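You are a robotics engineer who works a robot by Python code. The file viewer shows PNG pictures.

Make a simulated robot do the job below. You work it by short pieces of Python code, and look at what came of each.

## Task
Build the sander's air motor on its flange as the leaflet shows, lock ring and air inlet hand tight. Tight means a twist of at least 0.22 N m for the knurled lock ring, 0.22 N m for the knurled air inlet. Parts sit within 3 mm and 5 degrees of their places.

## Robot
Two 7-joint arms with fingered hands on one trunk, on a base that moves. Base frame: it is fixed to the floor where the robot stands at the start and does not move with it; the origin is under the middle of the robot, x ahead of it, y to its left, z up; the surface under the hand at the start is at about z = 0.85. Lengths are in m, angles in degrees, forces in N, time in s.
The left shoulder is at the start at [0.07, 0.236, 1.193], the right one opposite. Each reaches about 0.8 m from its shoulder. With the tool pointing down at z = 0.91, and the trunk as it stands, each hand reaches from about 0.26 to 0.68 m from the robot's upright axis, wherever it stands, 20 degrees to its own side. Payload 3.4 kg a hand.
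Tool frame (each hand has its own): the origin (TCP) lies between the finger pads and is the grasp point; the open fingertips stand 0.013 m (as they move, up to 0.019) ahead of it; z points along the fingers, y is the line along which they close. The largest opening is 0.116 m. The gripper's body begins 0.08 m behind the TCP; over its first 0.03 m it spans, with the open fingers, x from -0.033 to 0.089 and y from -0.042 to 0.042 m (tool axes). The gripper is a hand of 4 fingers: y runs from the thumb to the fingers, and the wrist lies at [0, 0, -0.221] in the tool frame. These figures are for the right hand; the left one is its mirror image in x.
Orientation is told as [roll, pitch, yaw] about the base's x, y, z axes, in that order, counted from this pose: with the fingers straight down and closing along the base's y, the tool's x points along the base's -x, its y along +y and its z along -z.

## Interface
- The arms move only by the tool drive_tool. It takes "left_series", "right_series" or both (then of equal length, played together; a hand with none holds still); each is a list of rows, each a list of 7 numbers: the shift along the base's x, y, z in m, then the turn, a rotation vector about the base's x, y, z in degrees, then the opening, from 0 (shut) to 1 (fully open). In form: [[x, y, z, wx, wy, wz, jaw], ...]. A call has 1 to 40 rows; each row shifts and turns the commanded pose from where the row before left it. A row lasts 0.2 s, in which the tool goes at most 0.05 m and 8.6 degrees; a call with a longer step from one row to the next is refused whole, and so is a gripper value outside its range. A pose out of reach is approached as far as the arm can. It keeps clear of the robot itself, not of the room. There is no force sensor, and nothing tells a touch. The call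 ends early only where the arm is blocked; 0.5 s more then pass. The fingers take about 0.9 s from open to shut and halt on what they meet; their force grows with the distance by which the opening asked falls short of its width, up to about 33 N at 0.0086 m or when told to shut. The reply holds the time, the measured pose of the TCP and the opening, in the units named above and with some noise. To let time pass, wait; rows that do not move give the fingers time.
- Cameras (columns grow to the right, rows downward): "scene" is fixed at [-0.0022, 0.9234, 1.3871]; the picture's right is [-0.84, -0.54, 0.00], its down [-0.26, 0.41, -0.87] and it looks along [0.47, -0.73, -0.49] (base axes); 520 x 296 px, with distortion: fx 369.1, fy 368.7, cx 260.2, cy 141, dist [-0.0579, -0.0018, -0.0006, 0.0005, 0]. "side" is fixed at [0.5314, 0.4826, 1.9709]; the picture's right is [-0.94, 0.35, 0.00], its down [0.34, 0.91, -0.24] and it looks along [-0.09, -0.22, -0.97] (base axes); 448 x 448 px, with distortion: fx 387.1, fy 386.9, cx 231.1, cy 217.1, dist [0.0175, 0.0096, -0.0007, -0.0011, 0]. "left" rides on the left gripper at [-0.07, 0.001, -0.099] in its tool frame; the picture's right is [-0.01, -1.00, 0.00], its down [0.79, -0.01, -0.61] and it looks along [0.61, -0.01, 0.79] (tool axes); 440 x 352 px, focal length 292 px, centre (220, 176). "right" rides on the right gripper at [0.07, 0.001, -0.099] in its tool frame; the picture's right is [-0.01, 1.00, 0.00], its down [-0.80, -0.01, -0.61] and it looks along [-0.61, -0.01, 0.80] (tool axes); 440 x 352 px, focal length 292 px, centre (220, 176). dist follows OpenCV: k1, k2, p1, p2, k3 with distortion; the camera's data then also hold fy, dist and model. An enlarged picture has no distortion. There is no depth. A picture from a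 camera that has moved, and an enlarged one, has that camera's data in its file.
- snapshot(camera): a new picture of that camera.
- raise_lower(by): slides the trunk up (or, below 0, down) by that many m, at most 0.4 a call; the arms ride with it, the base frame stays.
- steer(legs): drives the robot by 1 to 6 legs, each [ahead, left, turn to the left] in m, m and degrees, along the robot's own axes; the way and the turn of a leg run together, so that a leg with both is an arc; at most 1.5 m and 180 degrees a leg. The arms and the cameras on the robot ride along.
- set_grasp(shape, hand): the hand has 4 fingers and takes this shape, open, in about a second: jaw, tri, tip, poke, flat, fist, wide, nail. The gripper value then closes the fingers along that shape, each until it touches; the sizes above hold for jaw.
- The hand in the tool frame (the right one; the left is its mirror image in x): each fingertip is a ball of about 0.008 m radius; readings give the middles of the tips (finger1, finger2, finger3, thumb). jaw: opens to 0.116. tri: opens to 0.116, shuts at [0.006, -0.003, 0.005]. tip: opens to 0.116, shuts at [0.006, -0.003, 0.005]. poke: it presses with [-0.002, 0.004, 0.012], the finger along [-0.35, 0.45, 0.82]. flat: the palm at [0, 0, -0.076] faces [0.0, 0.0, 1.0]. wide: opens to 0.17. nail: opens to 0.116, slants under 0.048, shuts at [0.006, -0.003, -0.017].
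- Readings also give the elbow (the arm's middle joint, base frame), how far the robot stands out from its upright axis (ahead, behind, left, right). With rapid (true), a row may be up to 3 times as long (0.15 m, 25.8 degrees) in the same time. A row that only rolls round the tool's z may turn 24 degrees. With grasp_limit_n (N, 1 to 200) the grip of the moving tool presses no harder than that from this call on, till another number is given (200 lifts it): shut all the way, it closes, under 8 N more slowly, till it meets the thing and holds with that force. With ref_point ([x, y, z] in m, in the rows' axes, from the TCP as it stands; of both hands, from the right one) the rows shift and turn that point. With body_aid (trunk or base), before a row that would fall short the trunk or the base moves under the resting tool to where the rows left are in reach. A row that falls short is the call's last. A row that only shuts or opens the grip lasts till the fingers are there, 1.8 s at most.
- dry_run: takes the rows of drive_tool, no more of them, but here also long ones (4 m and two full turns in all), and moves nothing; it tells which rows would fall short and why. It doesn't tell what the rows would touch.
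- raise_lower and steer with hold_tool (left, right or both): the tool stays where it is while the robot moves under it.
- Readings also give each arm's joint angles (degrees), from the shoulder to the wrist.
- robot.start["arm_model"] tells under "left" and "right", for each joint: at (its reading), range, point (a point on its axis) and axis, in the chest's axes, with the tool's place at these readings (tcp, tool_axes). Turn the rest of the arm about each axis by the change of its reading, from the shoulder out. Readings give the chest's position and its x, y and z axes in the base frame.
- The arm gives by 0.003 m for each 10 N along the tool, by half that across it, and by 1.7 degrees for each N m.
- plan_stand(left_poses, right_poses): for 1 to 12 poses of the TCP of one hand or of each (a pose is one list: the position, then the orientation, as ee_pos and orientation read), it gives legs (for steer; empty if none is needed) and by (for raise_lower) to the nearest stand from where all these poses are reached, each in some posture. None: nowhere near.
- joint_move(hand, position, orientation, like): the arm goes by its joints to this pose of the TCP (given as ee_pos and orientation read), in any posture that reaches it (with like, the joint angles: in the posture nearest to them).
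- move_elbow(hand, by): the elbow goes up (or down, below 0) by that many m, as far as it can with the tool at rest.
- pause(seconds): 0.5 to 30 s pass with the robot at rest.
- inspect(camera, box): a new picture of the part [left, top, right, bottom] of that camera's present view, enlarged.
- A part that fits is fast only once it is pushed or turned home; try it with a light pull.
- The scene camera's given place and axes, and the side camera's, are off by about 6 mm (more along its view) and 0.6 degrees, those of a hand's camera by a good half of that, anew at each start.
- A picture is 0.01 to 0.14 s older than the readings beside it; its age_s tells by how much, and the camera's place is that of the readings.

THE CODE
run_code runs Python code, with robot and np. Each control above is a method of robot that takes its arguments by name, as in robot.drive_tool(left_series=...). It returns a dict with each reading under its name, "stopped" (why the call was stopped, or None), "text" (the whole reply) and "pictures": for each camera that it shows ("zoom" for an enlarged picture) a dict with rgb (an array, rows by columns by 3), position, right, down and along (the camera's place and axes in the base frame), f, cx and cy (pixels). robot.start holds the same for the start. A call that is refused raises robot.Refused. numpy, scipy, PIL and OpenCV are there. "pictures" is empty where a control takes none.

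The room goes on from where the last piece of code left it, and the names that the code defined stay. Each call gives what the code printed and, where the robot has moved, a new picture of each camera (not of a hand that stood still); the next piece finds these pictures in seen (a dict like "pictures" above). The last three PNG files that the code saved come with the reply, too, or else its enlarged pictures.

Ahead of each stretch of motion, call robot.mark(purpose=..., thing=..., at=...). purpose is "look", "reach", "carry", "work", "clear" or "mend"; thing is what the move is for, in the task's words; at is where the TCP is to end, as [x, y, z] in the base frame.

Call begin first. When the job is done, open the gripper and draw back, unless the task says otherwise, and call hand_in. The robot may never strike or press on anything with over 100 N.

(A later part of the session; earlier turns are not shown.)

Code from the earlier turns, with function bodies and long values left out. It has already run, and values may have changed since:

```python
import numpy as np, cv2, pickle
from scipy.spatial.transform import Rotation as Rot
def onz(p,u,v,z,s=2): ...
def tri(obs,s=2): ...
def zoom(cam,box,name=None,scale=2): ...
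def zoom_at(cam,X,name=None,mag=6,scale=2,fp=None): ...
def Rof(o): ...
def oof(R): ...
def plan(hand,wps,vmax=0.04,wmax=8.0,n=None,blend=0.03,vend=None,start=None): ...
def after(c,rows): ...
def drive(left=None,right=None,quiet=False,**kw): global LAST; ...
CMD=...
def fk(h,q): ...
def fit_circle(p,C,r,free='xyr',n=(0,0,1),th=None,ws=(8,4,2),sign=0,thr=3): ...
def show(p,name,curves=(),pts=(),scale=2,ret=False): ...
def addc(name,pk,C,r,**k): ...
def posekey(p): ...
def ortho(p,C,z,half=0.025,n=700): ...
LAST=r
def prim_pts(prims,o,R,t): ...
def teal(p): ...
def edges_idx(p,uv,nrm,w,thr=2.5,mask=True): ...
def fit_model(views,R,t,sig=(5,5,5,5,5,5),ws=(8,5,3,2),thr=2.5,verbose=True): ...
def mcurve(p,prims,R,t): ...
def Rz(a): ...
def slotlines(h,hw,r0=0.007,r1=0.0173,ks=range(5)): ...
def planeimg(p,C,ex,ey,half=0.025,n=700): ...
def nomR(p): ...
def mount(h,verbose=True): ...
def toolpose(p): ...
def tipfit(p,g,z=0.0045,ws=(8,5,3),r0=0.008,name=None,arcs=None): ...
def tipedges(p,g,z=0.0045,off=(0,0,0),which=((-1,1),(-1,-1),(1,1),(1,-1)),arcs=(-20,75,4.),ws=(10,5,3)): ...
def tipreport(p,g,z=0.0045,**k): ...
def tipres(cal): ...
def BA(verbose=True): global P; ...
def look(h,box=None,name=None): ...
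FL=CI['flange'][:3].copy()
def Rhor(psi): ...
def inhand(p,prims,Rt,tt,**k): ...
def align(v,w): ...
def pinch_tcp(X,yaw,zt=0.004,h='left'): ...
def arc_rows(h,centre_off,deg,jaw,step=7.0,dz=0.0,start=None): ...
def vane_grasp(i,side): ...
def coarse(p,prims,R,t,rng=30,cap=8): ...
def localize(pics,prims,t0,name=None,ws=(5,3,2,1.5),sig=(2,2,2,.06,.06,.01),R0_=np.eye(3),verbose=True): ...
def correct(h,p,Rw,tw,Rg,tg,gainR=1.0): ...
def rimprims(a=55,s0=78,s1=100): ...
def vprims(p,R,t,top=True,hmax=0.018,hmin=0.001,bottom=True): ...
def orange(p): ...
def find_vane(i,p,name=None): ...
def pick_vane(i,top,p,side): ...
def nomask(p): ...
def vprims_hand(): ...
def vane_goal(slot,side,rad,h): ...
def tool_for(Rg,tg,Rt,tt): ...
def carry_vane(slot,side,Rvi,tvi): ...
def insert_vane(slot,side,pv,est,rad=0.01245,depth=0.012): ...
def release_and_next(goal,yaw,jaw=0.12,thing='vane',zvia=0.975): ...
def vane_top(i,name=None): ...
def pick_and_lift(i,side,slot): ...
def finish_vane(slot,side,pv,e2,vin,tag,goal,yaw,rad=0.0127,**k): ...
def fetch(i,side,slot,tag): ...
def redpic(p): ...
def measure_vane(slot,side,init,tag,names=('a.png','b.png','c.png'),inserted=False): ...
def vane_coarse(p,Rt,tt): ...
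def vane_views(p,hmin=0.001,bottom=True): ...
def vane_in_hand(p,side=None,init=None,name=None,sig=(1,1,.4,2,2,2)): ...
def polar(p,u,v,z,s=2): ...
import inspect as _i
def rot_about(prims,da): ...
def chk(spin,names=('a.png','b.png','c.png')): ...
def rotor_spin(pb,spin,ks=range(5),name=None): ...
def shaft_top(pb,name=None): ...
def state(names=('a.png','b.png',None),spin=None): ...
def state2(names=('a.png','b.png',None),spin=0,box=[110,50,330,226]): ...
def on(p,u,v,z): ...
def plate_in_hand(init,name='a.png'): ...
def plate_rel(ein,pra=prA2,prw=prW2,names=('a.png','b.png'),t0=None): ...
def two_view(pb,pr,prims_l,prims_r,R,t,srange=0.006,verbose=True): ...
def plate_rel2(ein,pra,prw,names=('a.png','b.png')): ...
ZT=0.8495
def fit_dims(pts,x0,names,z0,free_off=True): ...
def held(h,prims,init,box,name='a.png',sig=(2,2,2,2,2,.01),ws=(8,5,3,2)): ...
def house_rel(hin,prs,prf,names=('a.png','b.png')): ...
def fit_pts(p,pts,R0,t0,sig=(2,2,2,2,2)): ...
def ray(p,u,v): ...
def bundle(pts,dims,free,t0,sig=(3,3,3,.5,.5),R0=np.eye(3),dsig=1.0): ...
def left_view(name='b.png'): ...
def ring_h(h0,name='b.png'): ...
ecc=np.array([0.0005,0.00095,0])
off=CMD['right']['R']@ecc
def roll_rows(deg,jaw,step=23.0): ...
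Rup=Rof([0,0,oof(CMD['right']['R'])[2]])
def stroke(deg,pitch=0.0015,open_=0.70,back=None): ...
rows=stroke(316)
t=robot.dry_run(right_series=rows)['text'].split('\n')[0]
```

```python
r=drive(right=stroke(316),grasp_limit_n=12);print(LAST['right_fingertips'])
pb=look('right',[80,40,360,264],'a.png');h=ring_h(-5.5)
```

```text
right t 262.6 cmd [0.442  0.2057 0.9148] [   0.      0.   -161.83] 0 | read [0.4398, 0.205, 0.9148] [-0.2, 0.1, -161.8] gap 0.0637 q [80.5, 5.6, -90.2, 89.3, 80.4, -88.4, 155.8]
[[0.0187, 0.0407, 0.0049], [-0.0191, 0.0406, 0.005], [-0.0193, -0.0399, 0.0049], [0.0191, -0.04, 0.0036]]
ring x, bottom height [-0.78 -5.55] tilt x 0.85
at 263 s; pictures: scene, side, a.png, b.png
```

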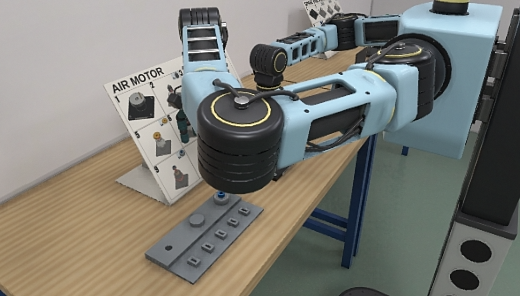

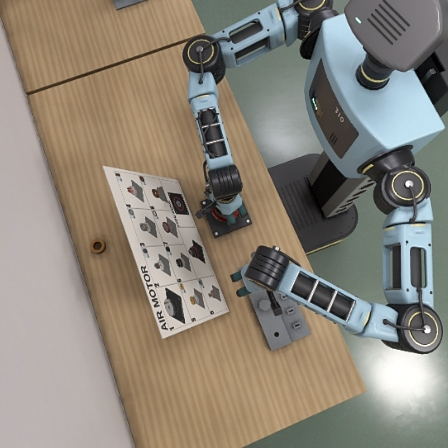

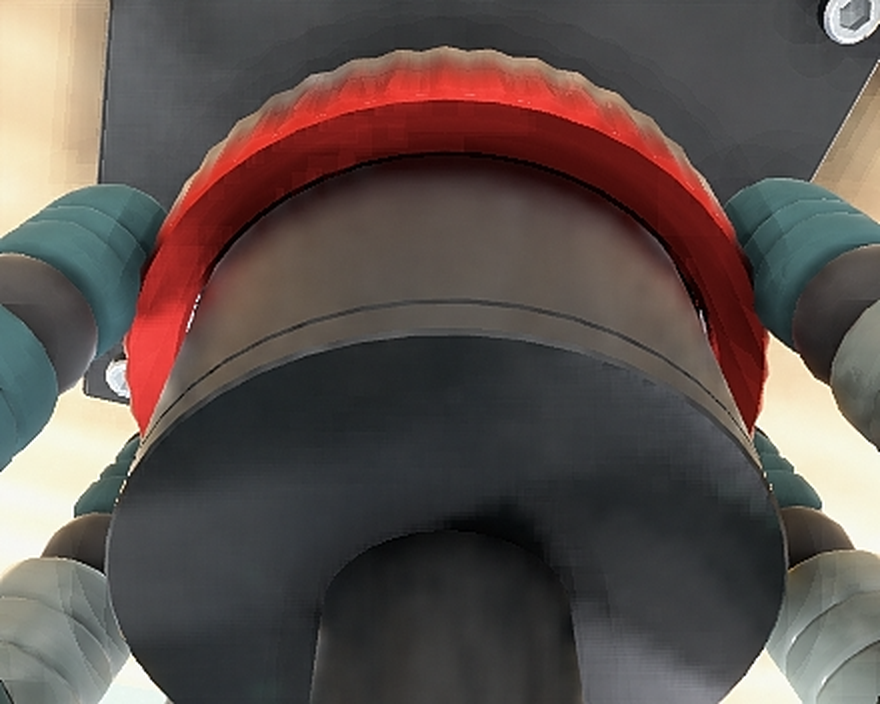

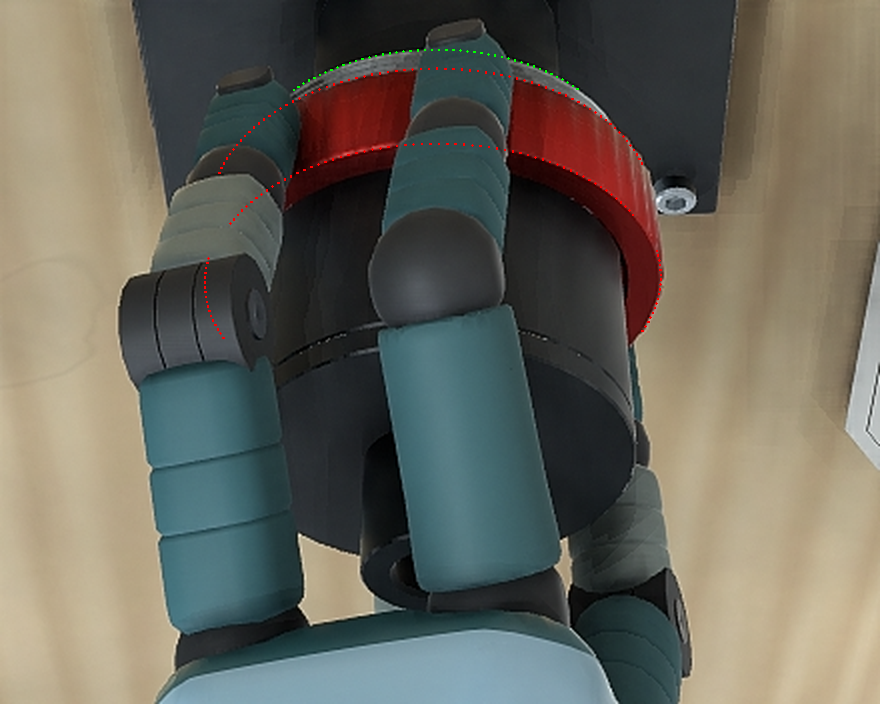

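```python
rows=stroke(316);rows[0][2]=0.0006
r=drive(right=rows);print(LAST['right_fingertips'])
pb=look('right',[80,40,360,264],'a.png');h=ring_h(-6.8)
```

```text
right t 271.0 cmd [0.442  0.2057 0.914 ] [   0.      0.   -161.83] 0 | read [0.4398, 0.2044, 0.9143] [-0.1, -0.1, -160.1] gap 0.064 q [80.6, 5.4, -90.1, 89.1, 80.8, -88.7, 153.8]
[[0.0184, 0.0418, 0.005], [-0.019, 0.0409, 0.0052], [-0.0188, -0.0388, 0.0054], [0.0191, -0.04, 0.0036]]
ring x, bottom height [-0.7  -6.13] tilt x 1.0
at 271 s; pictures: scene, side, a.png, b.png
```

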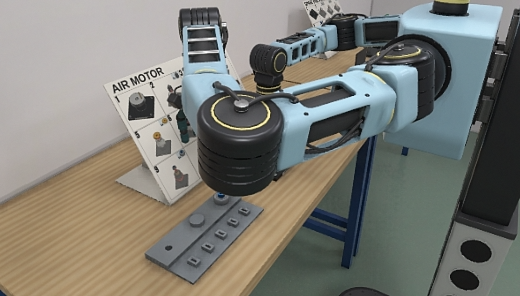

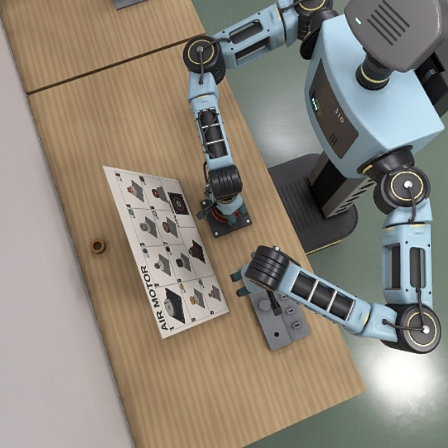

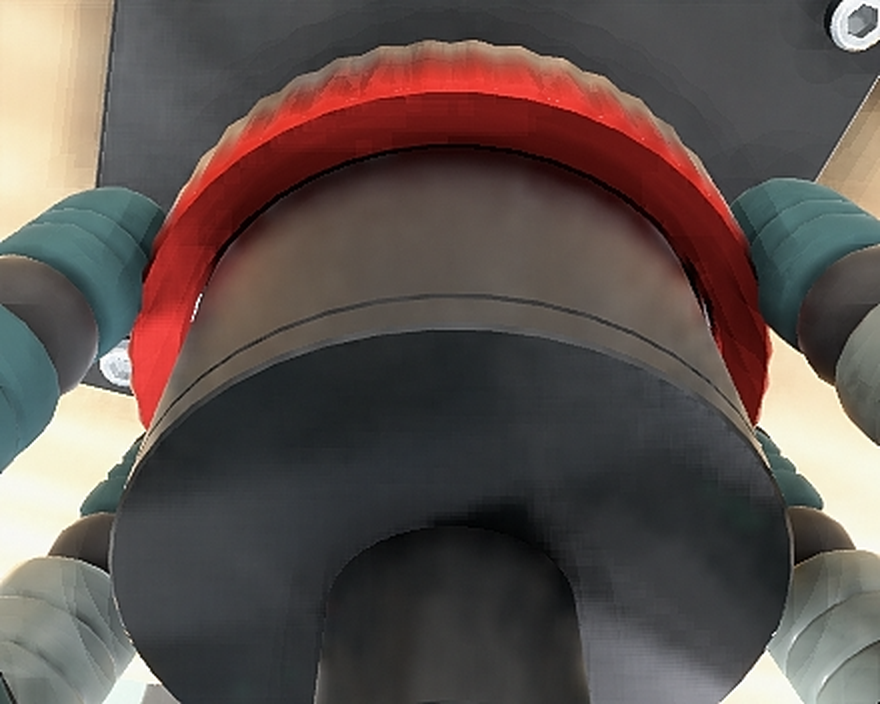

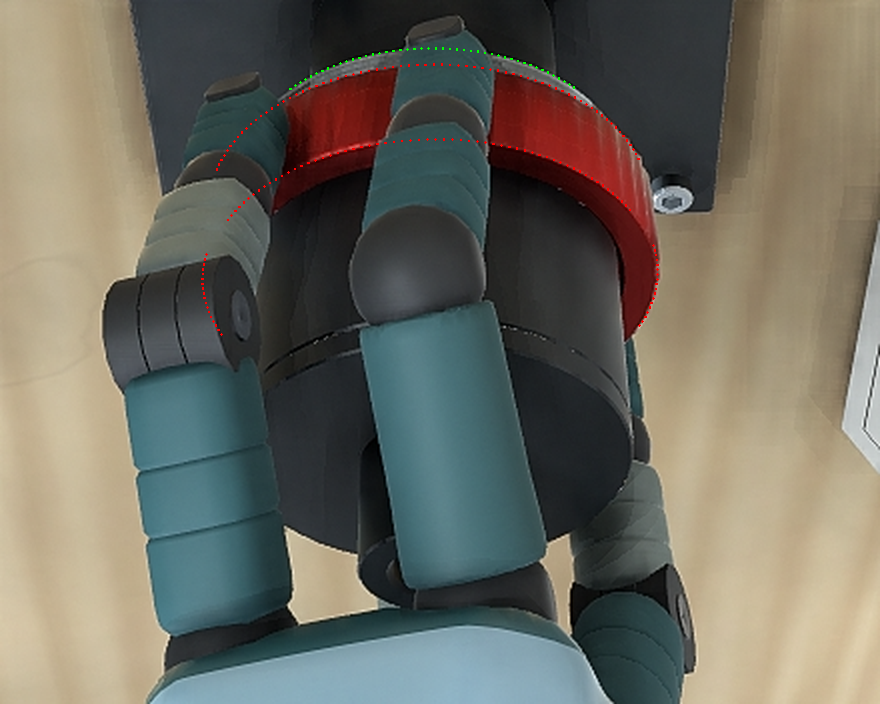

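```python
robot.mark(purpose='clear',thing='lock ring',at=list(map(float,CMD['right']['p']+[0,0,0.08])))
r=drive(right=[[0,0,0,0,0,0,0.72]])
h=ring_h(-6.1,None)
MU=np.array([0.822,0.169,0.86])
ps=zoom_at('side',MU,'a.png',mag=6)
ps2=zoom_at('side',[0.70,0.15,0.9],'b.png',mag=1.8)
pc=zoom_at('scene',[0.70,0.3,0.95],'c.png',mag=2.2)
```

```text
right t 272.1 cmd [0.442  0.2057 0.914 ] [   0.      0.   -161.83] 0.72 | read [0.441, 0.2061, 0.9147] [0.0, -0.2, -161.7] gap 0.0829 q [80.5, 5.4, -90.0, 88.9, 80.7, -88.8, 155.4]
ring x, bottom height [-0.77 -6.12] tilt x 0.89
at 272 s; pictures: scene, right, side, a.png, b.png, c.png
```

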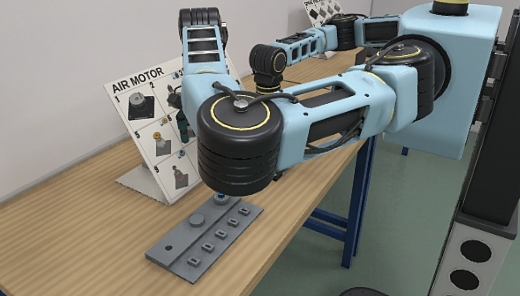

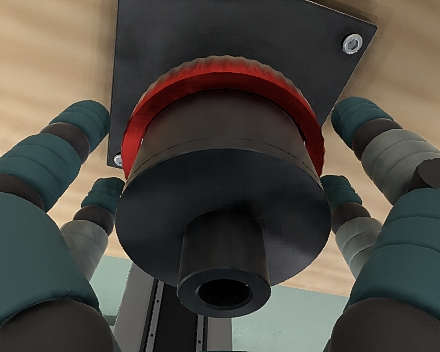

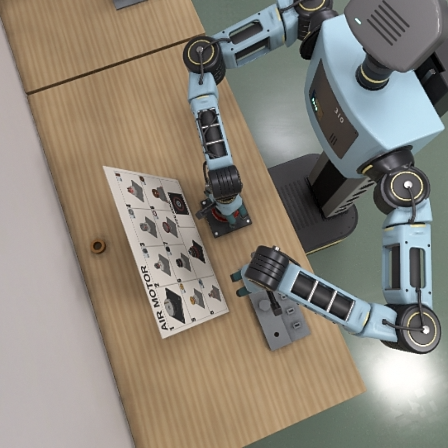

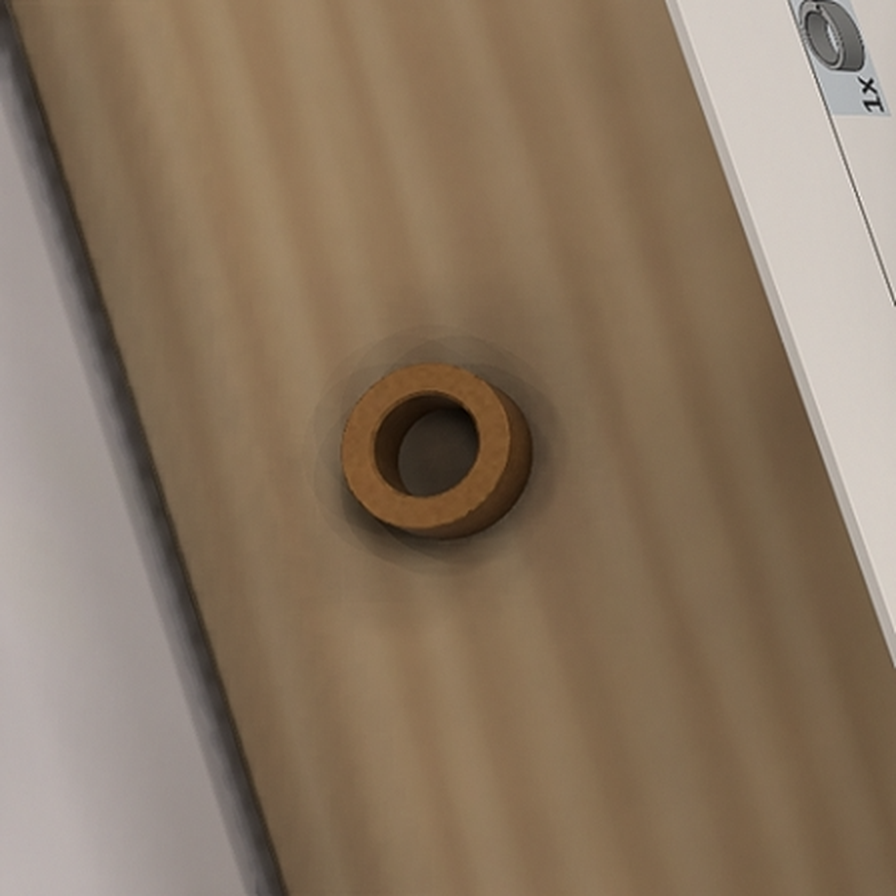

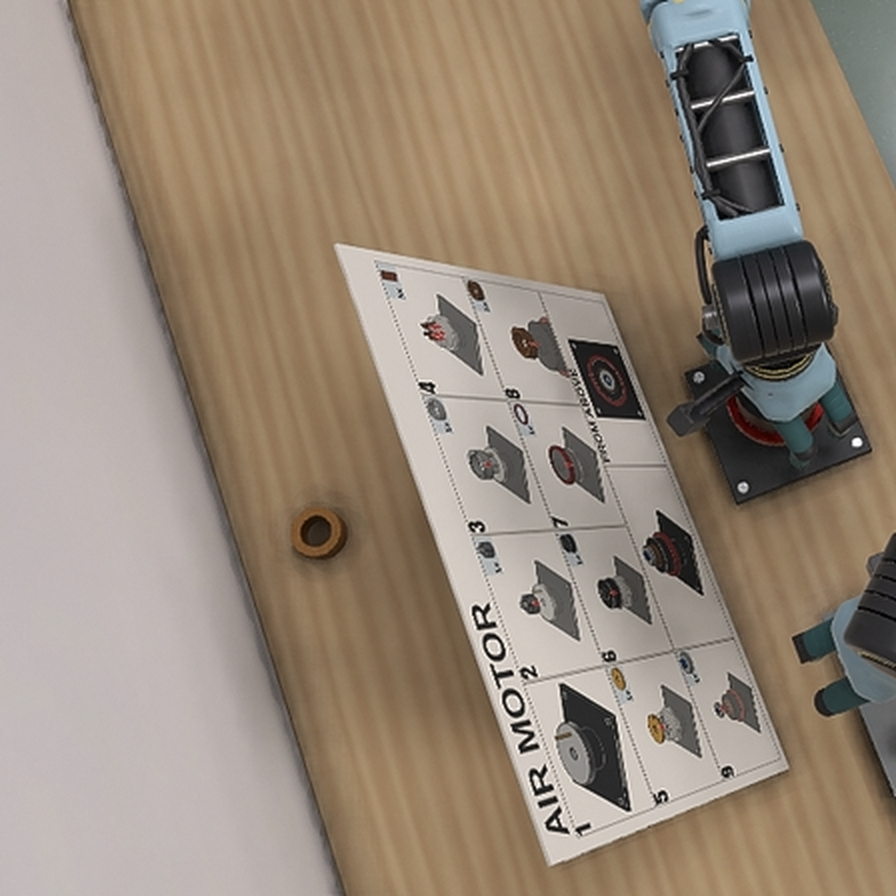

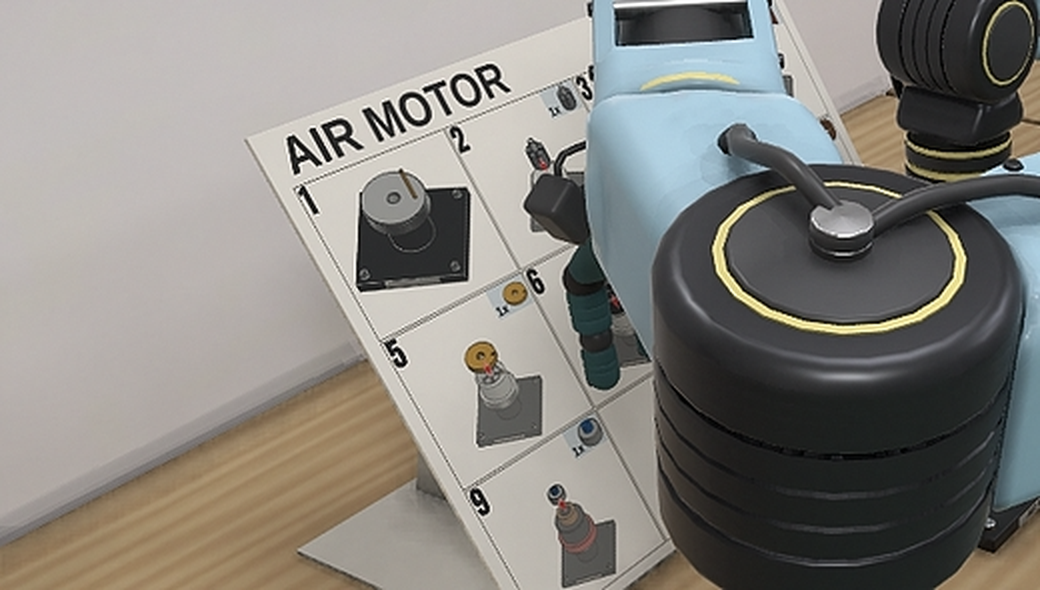

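```python
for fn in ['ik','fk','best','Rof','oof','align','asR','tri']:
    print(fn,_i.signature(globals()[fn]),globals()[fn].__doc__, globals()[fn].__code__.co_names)
print(r['text'])
am=robot.start['arm_model'];print(am['right'])
```

```text
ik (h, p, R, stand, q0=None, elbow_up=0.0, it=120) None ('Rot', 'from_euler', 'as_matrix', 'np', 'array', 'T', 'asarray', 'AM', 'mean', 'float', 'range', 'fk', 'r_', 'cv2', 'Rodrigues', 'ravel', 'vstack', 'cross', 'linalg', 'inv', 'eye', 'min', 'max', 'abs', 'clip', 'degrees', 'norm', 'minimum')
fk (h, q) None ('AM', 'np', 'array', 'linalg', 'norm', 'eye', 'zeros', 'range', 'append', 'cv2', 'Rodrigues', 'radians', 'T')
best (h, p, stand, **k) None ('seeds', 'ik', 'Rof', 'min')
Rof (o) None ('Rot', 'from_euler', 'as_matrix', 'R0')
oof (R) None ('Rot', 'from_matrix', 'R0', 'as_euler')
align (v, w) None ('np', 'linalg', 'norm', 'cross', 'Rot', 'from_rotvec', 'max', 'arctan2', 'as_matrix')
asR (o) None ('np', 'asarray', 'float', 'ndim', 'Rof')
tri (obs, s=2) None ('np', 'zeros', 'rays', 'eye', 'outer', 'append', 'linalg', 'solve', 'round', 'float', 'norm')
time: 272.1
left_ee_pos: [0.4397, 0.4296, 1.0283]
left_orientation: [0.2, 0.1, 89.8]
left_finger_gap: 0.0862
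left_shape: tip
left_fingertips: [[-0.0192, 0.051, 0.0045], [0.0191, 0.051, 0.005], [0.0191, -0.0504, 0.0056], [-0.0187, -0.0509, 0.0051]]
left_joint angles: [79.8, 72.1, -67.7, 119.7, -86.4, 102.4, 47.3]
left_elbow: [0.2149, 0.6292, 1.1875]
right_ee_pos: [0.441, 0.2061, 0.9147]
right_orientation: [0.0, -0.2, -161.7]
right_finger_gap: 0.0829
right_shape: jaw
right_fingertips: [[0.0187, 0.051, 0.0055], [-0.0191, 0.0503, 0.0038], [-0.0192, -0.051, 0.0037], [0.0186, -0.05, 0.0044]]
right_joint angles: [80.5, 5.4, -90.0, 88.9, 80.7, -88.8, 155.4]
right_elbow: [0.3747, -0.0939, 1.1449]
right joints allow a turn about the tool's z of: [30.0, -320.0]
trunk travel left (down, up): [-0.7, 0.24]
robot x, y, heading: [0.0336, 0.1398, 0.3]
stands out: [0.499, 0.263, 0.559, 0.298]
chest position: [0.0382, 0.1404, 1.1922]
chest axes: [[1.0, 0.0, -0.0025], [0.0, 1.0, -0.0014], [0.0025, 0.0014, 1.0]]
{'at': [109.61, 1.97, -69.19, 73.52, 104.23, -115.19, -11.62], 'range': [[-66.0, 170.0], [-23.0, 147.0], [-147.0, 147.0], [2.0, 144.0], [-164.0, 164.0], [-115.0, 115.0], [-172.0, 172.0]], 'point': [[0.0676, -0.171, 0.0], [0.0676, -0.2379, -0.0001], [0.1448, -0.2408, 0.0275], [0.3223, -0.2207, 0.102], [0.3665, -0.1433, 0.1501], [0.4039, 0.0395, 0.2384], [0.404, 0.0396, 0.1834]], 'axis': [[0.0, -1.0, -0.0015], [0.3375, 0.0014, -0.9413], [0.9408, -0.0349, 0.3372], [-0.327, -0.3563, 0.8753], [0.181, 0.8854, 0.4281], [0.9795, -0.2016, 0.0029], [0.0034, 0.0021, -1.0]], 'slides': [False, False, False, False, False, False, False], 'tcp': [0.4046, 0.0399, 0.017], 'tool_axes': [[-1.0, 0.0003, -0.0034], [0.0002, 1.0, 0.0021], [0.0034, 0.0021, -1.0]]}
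at 272 s; pictures: none, as the robot has not moved
```

```python
A=am['right'];PT=np.array(A['point']);AX=np.array(A['axis']);AX/=np.linalg.norm(AX,axis=1)[:,None];AT=np.array(A['at']);RNG=np.array(A['range'])
def fkR(q,stand):
    """stand: chest x,y,z,heading -> tool p,R, joint points, axes in the base frame"""
    R=np.eye(3);t=np.zeros(3);P=[];W=[]
    for i in range(7):
        p=R@PT[i]+t;w=R@AX[i];P.append(p);W.append(w)
        Q=Rot.from_rotvec(w*np.radians(q[i]-AT[i])).as_matrix();R=Q@R;t=Q@(t-p)+p
    B=Rz(stand[3]);o=np.array(stand[:3])
    return B@(R@A['tcp']+t)+o,B@R@np.array(A['tool_axes']).T,np.array(P)@B.T+o,np.array(W)@B.T
def ikR(p,R,stand,q0,it=200):
    q=np.array(q0,float)
    for _ in range(it):
        t,Rt,P,W=fkR(q,stand);e=np.r_[p-t,0.2*Rot.from_matrix(R@Rt.T).as_rotvec()]
        if np.linalg.norm(e)<2e-4: break
        J=np.vstack([np.cross(W,t-P).T,0.2*W.T]);dq=J.T@np.linalg.solve(J@J.T+1e-4*np.eye(6),e)
        dq*=min(1,0.15/np.abs(dq).max());q=np.clip(q+np.degrees(dq),RNG[:,0]+1,RNG[:,1]-1)
    return q,np.linalg.norm(e)
S0=[0.0382,0.1404,1.1922,0]
t,R,P,W=fkR(LAST['right_joint angles'],S0);print(t,oof(R),P.round(3))
def slant(az,th):
    """fingers point toward azimuth az, th from straight down; camera on the upper side"""
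    a=np.radians(az);s=np.radians(th);f=np.array([np.cos(a),np.sin(a),0]);z=f*np.sin(s)-np.array([0,0,np.cos(s)]);x=f*np.cos(s)+np.array([0,0,np.sin(s)])
    return np.c_[x,np.cross(z,x),z]
def dleaf(X):
    a=np.array([0.54,0.058,0.856]);u=np.array([0.15,0,0.259]);L=np.linalg.norm(u);u=u/L
    d=X-a;s=np.clip(d@u,0,L);y=np.clip(d[...,1],0,0.42)
    return np.linalg.norm(d-s[...,None]*u-y[...,None]*np.array([0,1,0]),axis=-1)
def clear(q,stand):
    t,R,P,W=fkR(q,stand);k=np.linspace(0,1,12)[:,None]
    fore=P[3]+k*(P[5]-P[3]);up=P[1]+k*(P[3]-P[1]);hand=P[5]+k*(t-R[:,2]*0.06-P[5]);cam=t+R@[0.075,0,-0.1]
    return dict(fore=dleaf(fore).min()-0.055,up=dleaf(up).min()-0.06,hand=dleaf(hand).min()-0.05,cam=dleaf(cam[None]).min()-0.025,wall=0.888-max(P[5][0]+0.06,max((t+R@[x,y,z])[0] for x in(-.028,.028) for y in(-.064,.064) for z in(-.06,-.025)),cam[0]+.02),elbow_z=P[3][2])
MU=np.array([0.822,0.169,0.8495])
for stand in ([0.0382+0.2,0.14,1.192,0],[0.0382+0.22,0.14,1.192,0],[0.0382+0.22,0.14,1.14,0],[0.09,0.1,1.192,40],[0.14,0.14,1.192,30],[0.17,0.14,1.192,20],[0.0382,0.14,1.192,60]):
    for az,th in ((68,50),(60,55),(75,45),(55,60)):
        Rg=slant(az,th);p=MU+[0,0,0.011]-Rg@[-0.019,0,0.004]
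        q,e=ikR(p,Rg,stand,[80,25,-90,40,90,-70,60])
        print(stand,az,th,'err',round(e*1000,1),q.round(0),{k:round(v,3) for k,v in clear(q,stand).items()} if e<1e-3 else '')
```

```text
[0.439  0.2046 0.916 ] [  -0.2218    0.0563 -161.8212] [[ 0.106 -0.031  1.192]
 [ 0.106 -0.097  1.192]
 [ 0.186 -0.105  1.179]
 [ 0.377 -0.095  1.147]
 [ 0.416 -0.001  1.141]
 [ 0.439  0.204  1.137]
 [ 0.439  0.204  1.082]]
[0.23820000000000002, 0.14, 1.192, 0] 68 50 err 0.0 [ 64.  24. -81.  72.  95. -36.  54.] {'fore': np.float64(0.047), 'up': np.float64(0.205), 'hand': np.float64(0.066), 'cam': np.float64(0.141), 'wall': np.float64(0.004), 'elbow_z': np.float64(1.08)}
[0.23820000000000002, 0.14, 1.192, 0] 60 55 err 0.0 [ 63.  28. -85.  79.  83. -24.  72.] {'fore': np.float64(0.041), 'up': np.float64(0.222), 'hand': np.float64(0.052), 'cam': np.float64(0.135), 'wall': np.float64(0.009), 'elbow_z': np.float64(1.078)}
[0.23820000000000002, 0.14, 1.192, 0] 75 45 err 0.0 [ 66.  19. -80.  64.  99. -45.  45.] {'fore': np.float64(0.047), 'up': np.float64(0.184), 'hand': np.float64(0.076), 'cam': np.float64(0.145), 'wall': np.float64(0.001), 'elbow_z': np.float64(1.087)}
[0.23820000000000002, 0.14, 1.192, 0] 55 60 err 0.2 [ 61.  30. -86.  83.  66. -17.  90.] {'fore': np.float64(0.036), 'up': np.float64(0.232), 'hand': np.float64(0.045), 'cam': np.float64(0.129), 'wall': np.float64(0.014), 'elbow_z': np.float64(1.072)}
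[0.2582, 0.14, 1.192, 0] 68 50 err 0.1 [ 64.  27. -83.  79.  91. -33.  60.] {'fore': np.float64(0.051), 'up': np.float64(0.213), 'hand': np.float64(0.066), 'cam': np.float64(0.141), 'wall': np.float64(0.004), 'elbow_z': np.float64(1.082)}
[0.2582, 0.14, 1.192, 0] 60 55 err 0.0 [ 63.  30. -87.  85.  75. -23.  81.] {'fore': np.float64(0.042), 'up': np.float64(0.229), 'hand': np.float64(0.052), 'cam': np.float64(0.135), 'wall': np.float64(0.009), 'elbow_z': np.float64(1.081)}
[0.2582, 0.14, 1.192, 0] 75 45 err 0.1 [ 66.  23. -82.  72.  96. -43.  50.] {'fore': np.float64(0.052), 'up': np.float64(0.194), 'hand': np.float64(0.076), 'cam': np.float64(0.145), 'wall': np.float64(0.001), 'elbow_z': np.float64(1.087)}
[0.2582, 0.14, 1.192, 0] 55 60 err 0.1 [ 59.  32. -85.  88.  55. -18. 100.] {'fore': np.float64(0.037), 'up': np.float64(0.236), 'hand': np.float64(0.045), 'cam': np.float64(0.129), 'wall': np.float64(0.014), 'elbow_z': np.float64(1.066)}
[0.2582, 0.14, 1.14, 0] 68 50 err 0.0 [ 69.  30. -82.  84.  90. -37.  67.] {'fore': np.float64(0.054), 'up': np.float64(0.216), 'hand': np.float64(0.066), 'cam': np.float64(0.141), 'wall': np.float64(0.004), 'elbow_z': np.float64(1.054)}
[0.2582, 0.14, 1.14, 0] 60 55 err 0.0 [ 68.  33. -86.  91.  75. -28.  86.] {'fore': np.float64(0.044), 'up': np.float64(0.229), 'hand': np.float64(0.052), 'cam': np.float64(0.135), 'wall': np.float64(0.009), 'elbow_z': np.float64(1.052)}
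[0.2582, 0.14, 1.14, 0] 75 45 err 0.1 [ 71.  25. -81.  77.  96. -47.  56.] {'fore': np.float64(0.056), 'up': np.float64(0.198), 'hand': np.float64(0.076), 'cam': np.float64(0.145), 'wall': np.float64(0.001), 'elbow_z': np.float64(1.059)}
[0.2582, 0.14, 1.14, 0] 55 60 err 0.1 [ 65.  35. -85.  95.  57. -23. 104.] {'fore': np.float64(0.039), 'up': np.float64(0.235), 'hand': np.float64(0.045), 'cam': np.float64(0.129), 'wall': np.float64(0.014), 'elbow_z': np.float64(1.039)}
[0.09, 0.1, 1.192, 40] 68 50 err 0.0 [ 54.  68. -73.  72. 123. -30.  37.] {'fore': np.float64(0.04), 'up': np.float64(0.194), 'hand': np.float64(0.066), 'cam': np.float64(0.141), 'wall': np.float64(0.004), 'elbow_z': np.float64(1.123)}
[0.09, 0.1, 1.192, 40] 60 55 err 0.0 [ 51.  71. -74.  79. 120. -16.  46.] {'fore': np.float64(0.034), 'up': np.float64(0.21), 'hand': np.float64(0.052), 'cam': np.float64(0.135), 'wall': np.float64(0.009), 'elbow_z': np.float64(1.126)}
[0.09, 0.1, 1.192, 40] 75 45 err 0.0 [ 58.  64. -73.  64. 121. -41.  33.] {'fore': np.float64(0.037), 'up': np.float64(0.174), 'hand': np.float64(0.076), 'cam': np.float64(0.145), 'wall': np.float64(0.001), 'elbow_z': np.float64(1.122)}
[0.09, 0.1, 1.192, 40] 55 60 err 0.2 [ 45.  72. -71.  83. 113.  -6.  55.] {'fore': np.float64(0.032), 'up': np.float64(0.219), 'hand': np.float64(0.044), 'cam': np.float64(0.128), 'wall': np.float64(0.015), 'elbow_z': np.float64(1.122)}
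[0.14, 0.14, 1.192, 30] 68 50 err 0.1 [ 57.  63. -75.  80. 113. -29.  44.] {'fore': np.float64(0.043), 'up': np.float64(0.201), 'hand': np.float64(0.066), 'cam': np.float64(0.141), 'wall': np.float64(0.004), 'elbow_z': np.float64(1.117)}
[0.14, 0.14, 1.192, 30] 60 55 err 0.1 [ 56.  66. -79.  86. 105. -16.  58.] {'fore': np.float64(0.037), 'up': np.float64(0.215), 'hand': np.float64(0.052), 'cam': np.float64(0.135), 'wall': np.float64(0.009), 'elbow_z': np.float64(1.121)}
[0.14, 0.14, 1.192, 30] 75 45 err 0.1 [ 60.  60. -75.  74. 114. -40.  38.] {'fore': np.float64(0.042), 'up': np.float64(0.182), 'hand': np.float64(0.076), 'cam': np.float64(0.145), 'wall': np.float64(0.001), 'elbow_z': np.float64(1.117)}
[0.14, 0.14, 1.192, 30] 55 60 err 0.1 [ 58.  68. -86.  90.  84.  -5.  83.] {'fore': np.float64(0.033), 'up': np.float64(0.221), 'hand': np.float64(0.044), 'cam': np.float64(0.128), 'wall': np.float64(0.015), 'elbow_z': np.float64(1.125)}
[0.17, 0.14, 1.192, 20] 68 50 err 0.2 [ 60.  50. -77.  78. 103. -32.  51.] {'fore': np.float64(0.046), 'up': np.float64(0.205), 'hand': np.float64(0.066), 'cam': np.float64(0.141), 'wall': np.float64(0.004), 'elbow_z': np.float64(1.099)}
[0.17, 0.14, 1.192, 20] 60 55 err 0.0 [ 60.  53. -82.  84.  92. -19.  68.] {'fore': np.float64(0.04), 'up': np.float64(0.22), 'hand': np.float64(0.052), 'cam': np.float64(0.135), 'wall': np.float64(0.009), 'elbow_z': np.float64(1.102)}
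[0.17, 0.14, 1.192, 20] 75 45 err 0.1 [ 63.  46. -76.  71. 106. -42.  43.] {'fore': np.float64(0.045), 'up': np.float64(0.185), 'hand': np.float64(0.076), 'cam': np.float64(0.145), 'wall': np.float64(0.001), 'elbow_z': np.float64(1.102)}
[0.17, 0.14, 1.192, 20] 55 60 err 0.1 [ 58.  55. -83.  88.  70. -11.  92.] {'fore': np.float64(0.035), 'up': np.float64(0.228), 'hand': np.float64(0.044), 'cam': np.float64(0.129), 'wall': np.float64(0.014), 'elbow_z': np.float64(1.099)}
[0.0382, 0.14, 1.192, 60] 68 50 err 0.2 [ 108.   98. -140.   65.  163.  -36.    3.] {'fore': np.float64(0.014), 'up': np.float64(0.161), 'hand': np.float64(0.066), 'cam': np.float64(0.141), 'wall': np.float64(0.004), 'elbow_z': np.float64(1.164)}
[0.0382, 0.14, 1.192, 60] 60 55 err 0.2 [ 111.  105. -139.   73.  163.  -26.    4.] {'fore': np.float64(0.016), 'up': np.float64(0.181), 'hand': np.float64(0.052), 'cam': np.float64(0.135), 'wall': np.float64(0.009), 'elbow_z': np.float64(1.153)}
[0.0382, 0.14, 1.192, 60] 75 45 err 12.6 [  82.   91. -118.   58.  163.  -45.    1.] 
[0.0382, 0.14, 1.192, 60] 55 60 err 0.0 [ 123.  113. -144.   78.  152.  -21.    9.] {'fore': np.float64(0.017), 'up': np.float64(0.194), 'hand': np.float64(0.044), 'cam': np.float64(0.129), 'wall': np.float64(0.015), 'elbow_z': np.float64(1.121)}
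at 272 s; pictures: none, as the robot has not moved
```

```python
pc=zoom('scene',[360,0,520,182],'a.png');ps=zoom('side',[270,0,448,200],'b.png')
print(pc['rgb'].shape,ps['rgb'].shape)
```

```text
(295, 520, 3) (448, 448, 3)
at 272 s; pictures: a.png, b.png
```

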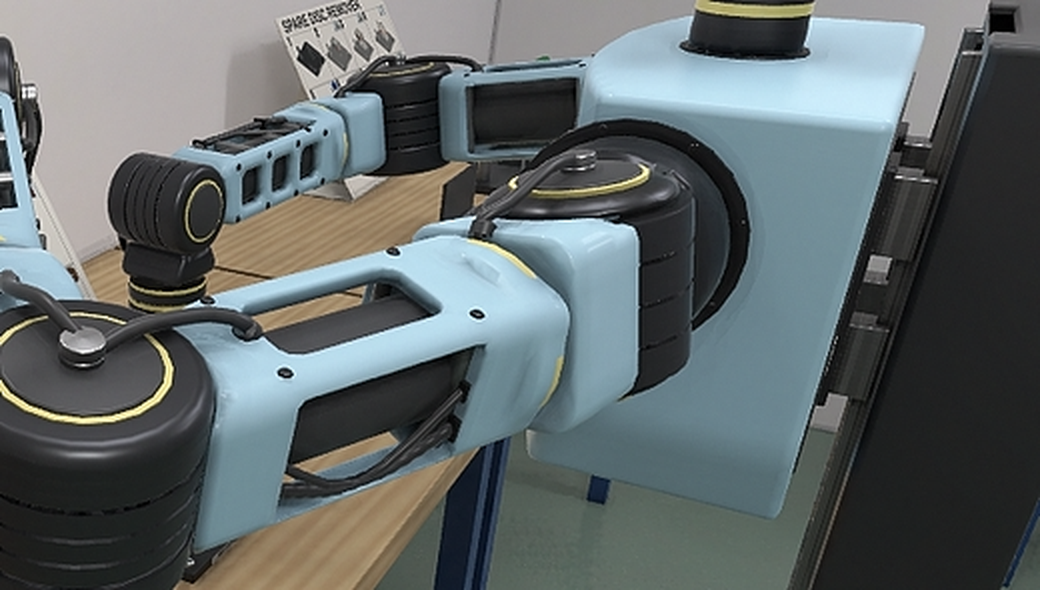

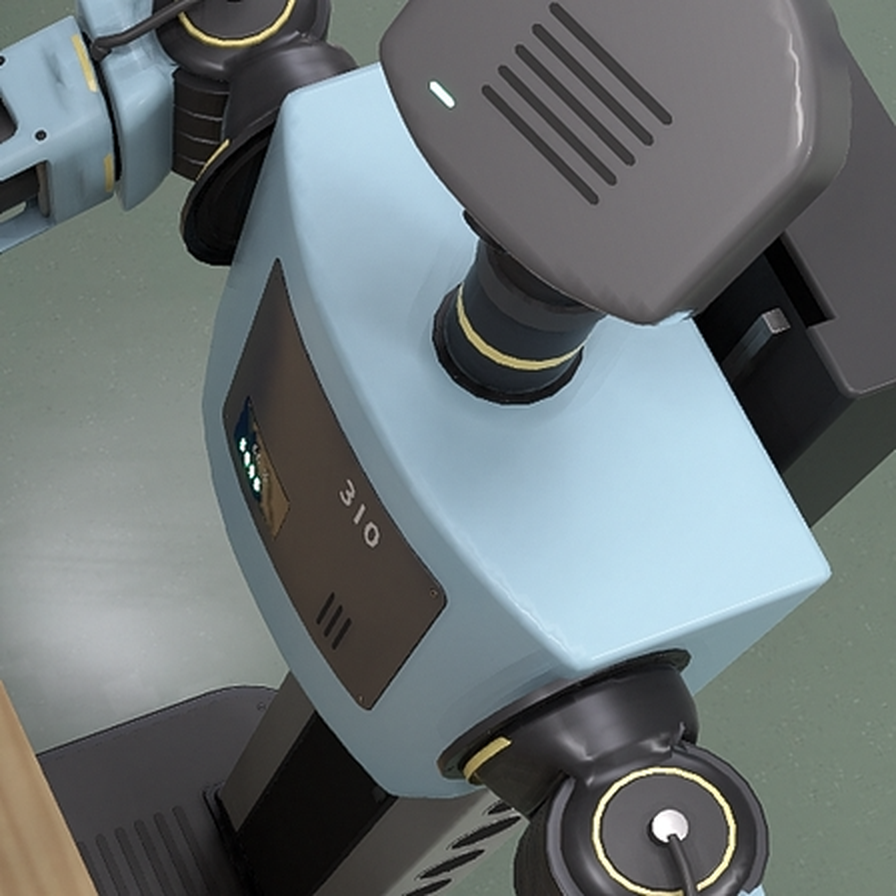

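```python
for nm,a,b in (('front-bottom',(532,457),(397,797)),('back-top',(887,124),(830,572)),('front-top',(597,98),(580,668))):
    print(nm,tri([(pc,*a),(ps,*b)]))
for z in (0.95,1.0,1.1): print(z,onz(ps,203,400,z).round(3),onz(ps,240,560,z).round(3),onz(ps,300,690,z).round(3))
print(onz(ps,400,430,1.27).round(3))
```

```text
front-bottom (array([0.1375, 0.2765, 1.0448]), [0.12, 0.12])
back-top (array([0.0067, 0.297 , 1.2635]), [0.62, 0.62])
front-top (array([0.1312, 0.2991, 1.2624]), [1.5, 1.5])
0.95 [ 0.101 -0.04   0.95 ] [0.124 0.074 0.95 ] [0.125 0.17  0.95 ]
1.0 [ 0.122 -0.014  1.   ] [0.144 0.094 1.   ] [0.144 0.185 1.   ]
1.1 [0.164 0.036 1.1  ] [0.184 0.134 1.1  ] [0.184 0.215 1.1  ]
[0.158 0.168 1.27 ]
at 272 s; pictures: none, as the robot has not moved
```

```python
AZ,TH=60,52;Rs=slant(AZ,TH);print(oof(Rs))
P0=np.array([0.53,-0.05,0.975]);PL=np.array([0.42,0.585,1.04])
GM=MU+[0,0,0.011]-Rs@[-0.019,0,0.004];print(GM)
robot.mark(purpose='reach',thing='sleeve (muffler)',at=list(map(float,GM)))
p0=CMD['right']['p'].copy();Rc=CMD['right']['R']
Rm=Rot.from_rotvec(0.55*Rot.from_matrix(Rs@Rc.T).as_rotvec()).as_matrix()@Rc
rr=plan('right',[(p0+[0,0,0.085],None,0.72),([0.47,0.07,1.0],Rm,0.55),(P0,Rs,0.45)],vmax=0.036,wmax=7.5,blend=0.02)
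rl=plan('left',[(PL,90,0.75)],n=len(rr))
for k in range(1,len(rr)+1): c=after(CMD['right'],rr[:k]);print(c['p'].round(3),oof(c['R']).round(0))
t=robot.dry_run(left_series=rl,right_series=rr)['text'].split('\n')[0];print(len(rr),t)
```

```text
[   0.   52. -120.]
[0.8263 0.1764 0.8779]
[0.442 0.206 0.923] [   0.    0. -162.]
[0.442 0.206 0.95 ] [   0.    0. -162.]
[0.442 0.205 0.985] [  -0.    0. -162.]
[0.447 0.181 0.999] [  -2.    5. -158.]
[0.453 0.153 0.999] [  -3.   11. -154.]
[0.459 0.126 1.   ] [  -4.   17. -150.]
[0.464 0.098 1.   ] [  -5.   23. -146.]
[0.471 0.07  0.999] [  -6.   29. -141.]
[0.485 0.04  0.994] [  -5.   35. -137.]
[0.5   0.01  0.988] [  -4.   40. -132.]
[ 0.515 -0.02   0.981] [  -3.   46. -126.]
[ 0.526 -0.042  0.977] [  -1.   51. -122.]
[ 0.53  -0.05   0.975] [   0.   52. -120.]
13 every row is in reach
at 272 s; pictures: scene, side
```

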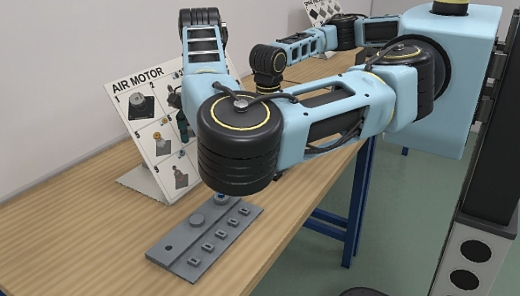

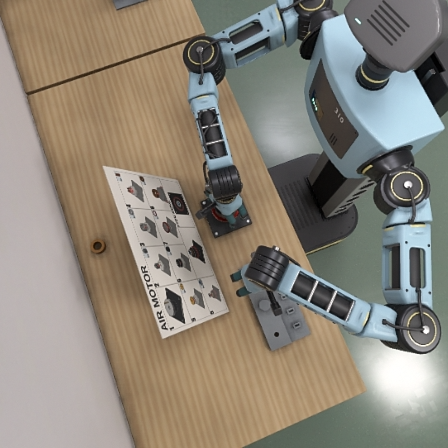

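```python
r=drive(rl,rr)
t,R,P,W=fkR(LAST['right_joint angles'],S0);print(P.round(3))
S1=[S0[0]+0.19,S0[1],S0[2],0];print({k:round(float(v),3) for k,v in clear(LAST['right_joint angles'],S1).items()})
pl=zoom_at('side',FL+[0,0,0.02],'a.png')
```

```text
left t 276.0 cmd [0.42  0.585 1.04 ] [-0.  0. 90.] 0.75 | read [0.4155, 0.5843, 1.0396] [0.2, 0.1, 89.8] gap 0.0862 q [76.9, 92.4, -64.7, 109.9, -85.2, 101.2, 18.0]
right t 276.0 cmd [ 0.53  -0.05   0.975] [   0.   52. -120.] 0.45 | read [0.5275, -0.0481, 0.9765] [-0.3, 52.2, -120.2] gap 0.0522 q [62.2, 78.0, -74.2, 115.1, 111.7, -36.5, 49.1]
[[ 0.106 -0.031  1.192]
 [ 0.106 -0.097  1.192]
 [ 0.121 -0.178  1.184]
 [ 0.184 -0.359  1.16 ]
 [ 0.277 -0.324  1.142]
 [ 0.44  -0.201  1.113]
 [ 0.462 -0.163  1.08 ]]
{'fore': 0.209, 'up': 0.35, 'hand': 0.107, 'cam': 0.112, 'wall': 0.117, 'elbow_z': 1.16}
at 276 s; pictures: scene, right, left, side, a.png
```

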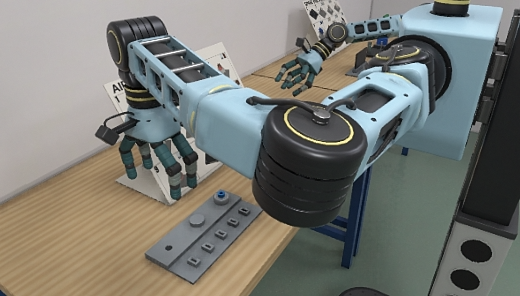

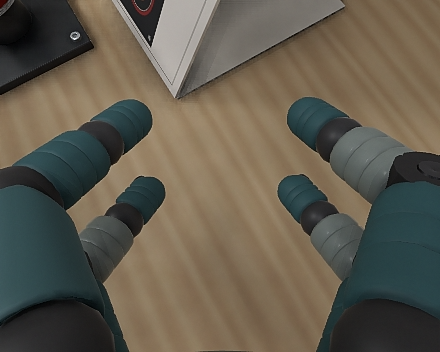

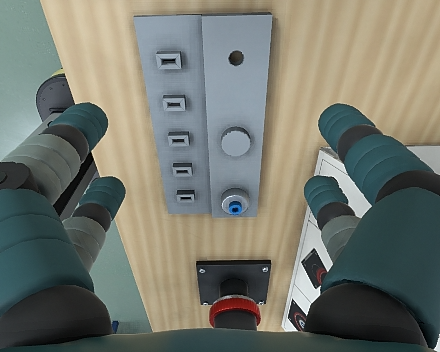

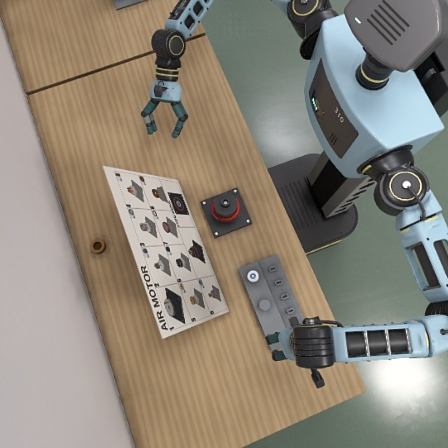

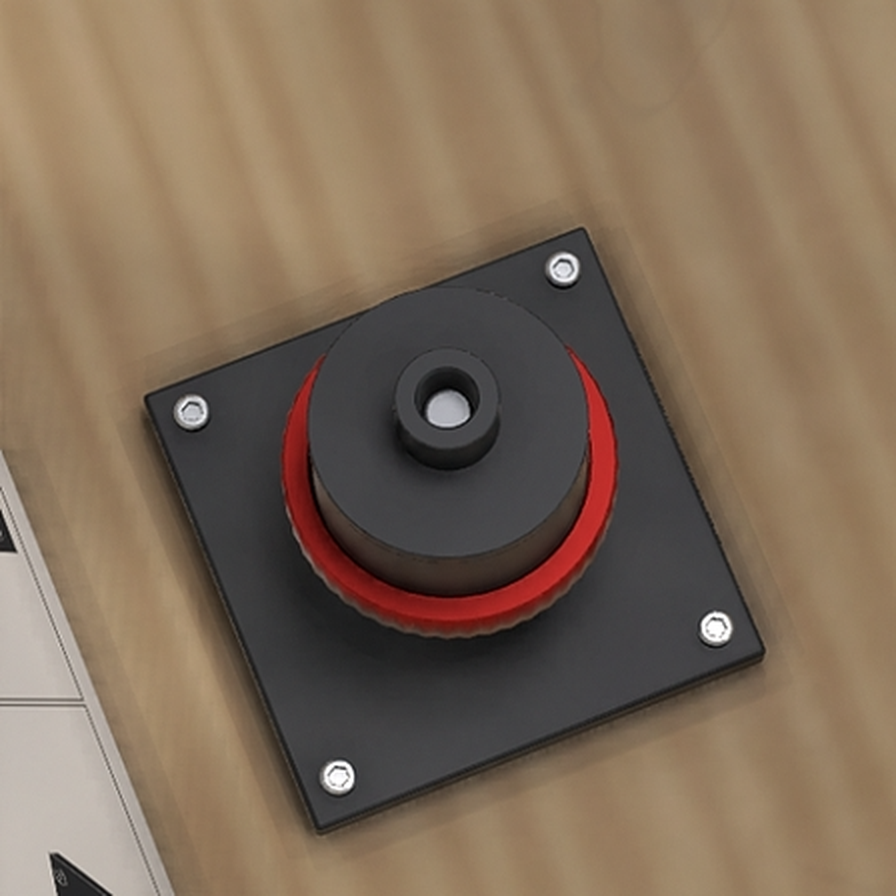

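```python
def base_move(legs):
    b0=np.array(BASE[0]);r=robot.steer(legs=legs);b1=np.array(r['robot x, y, heading']);BASE[0]=b1
    Q=Rz(b1[2]-b0[2]) if abs(b1[2]-b0[2])>1 else np.eye(3)
    for h in CMD:
        CMD[h]['p']=np.r_[b1[:2],0]+Q@(CMD[h]['p']-np.r_[b0[:2],0]);CMD[h]['R']=Q@CMD[h]['R']
    LAST.update({k:v for k,v in r.items() if k not in('pictures','text')})
    print(r['stopped'],b0,b1,r['chest position'],[(CMD[h]['p'].round(4),r[h+'_ee_pos'],r[h+'_orientation']) for h in CMD]);return r
BASE=[r['robot x, y, heading']]
r=base_move([[0.19,0,0]])
```

```text
None [0.0336 0.1398 0.3   ] [ 0.2239  0.1381 -0.3   ] [0.2259, 0.1391, 1.1912] [(array([0.6103, 0.5833, 1.04  ]), [0.6052, 0.5816, 1.0391], [0.2, 0.1, 89.7]), (array([ 0.7203, -0.0517,  0.975 ]), [0.7178, -0.0507, 0.9751], [-0.3, 52.2, -120.3])]
at 278 s; pictures: scene, right, left, side
```

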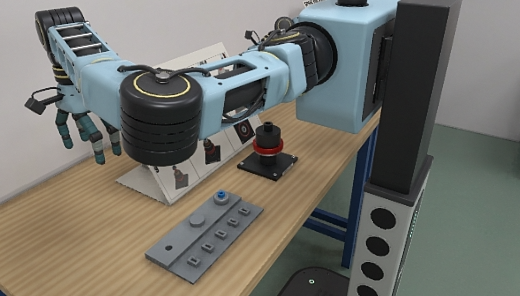

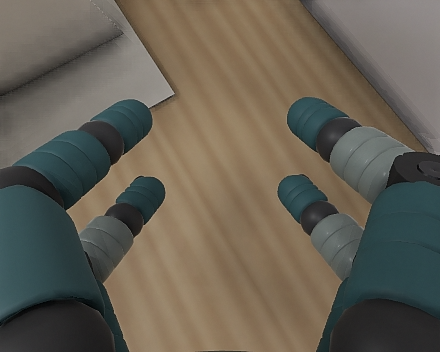

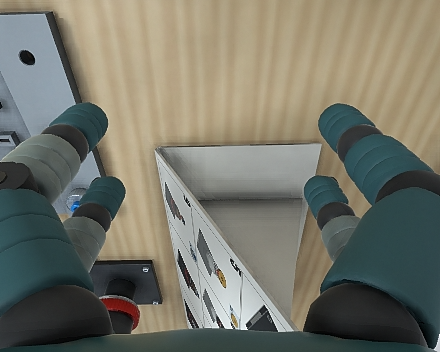

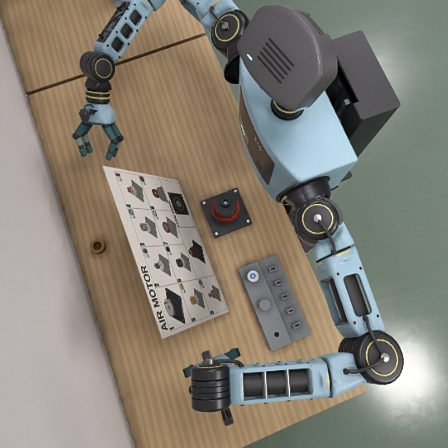

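```python
pr=look('right',None,'a.png');pl=look('left',None,'b.png')
print('foot corner',onz(pr,350,188,ZT+0.003).round(3),'edge',onz(pr,230,0,ZT+0.003).round(3))
print('table edge',onz(pr,598,0,ZT).round(4),onz(pr,850,300,ZT).round(4))
print('left: foot',onz(pl,642,288,ZT+0.003).round(3),onz(pl,322,294,ZT+0.003).round(3),'prop',onz(pl,604,398,ZT+0.003).round(3),onz(pl,400,400,ZT+0.003).round(3))
pw=zoom('right',[290,0,440,120],'c.png')
ps=zoom_at('side',MU+[0,0,0.01],None,mag=6)
Rm,tm=fit_model([(ps,[('circ',0.018,0.020,0,359)])],np.eye(3),MU,sig=(5,5,.1,.01,.01,.01),ws=(12,8,5,3,2))
print([onz(ps,u,v,ZT).round(4) for u,v in ((18,30),(150,445),(290,890))])
```

```text
foot corner [0.735 0.059 0.852] edge [0.733 0.182 0.852]
table edge [0.8925 0.089  0.8495] [ 0.8953 -0.0987  0.8495]
left: foot [0.724 0.48  0.852] [0.539 0.477 0.852] prop [0.716 0.396 0.852] [0.581 0.394 0.852]
t [823.43 169.37 849.5 ] axis tilt(x,y) [-0.  0.] spin -0.0 n 150 / 157 rms 0.32 sd [0.06 0.06 0.1 ] [0.01 0.01 0.01]
[array([0.8935, 0.0285, 0.8495]), array([0.8905, 0.1407, 0.8495]), array([0.8877, 0.2557, 0.8495])]
at 278 s; pictures: a.png, b.png, c.png
```

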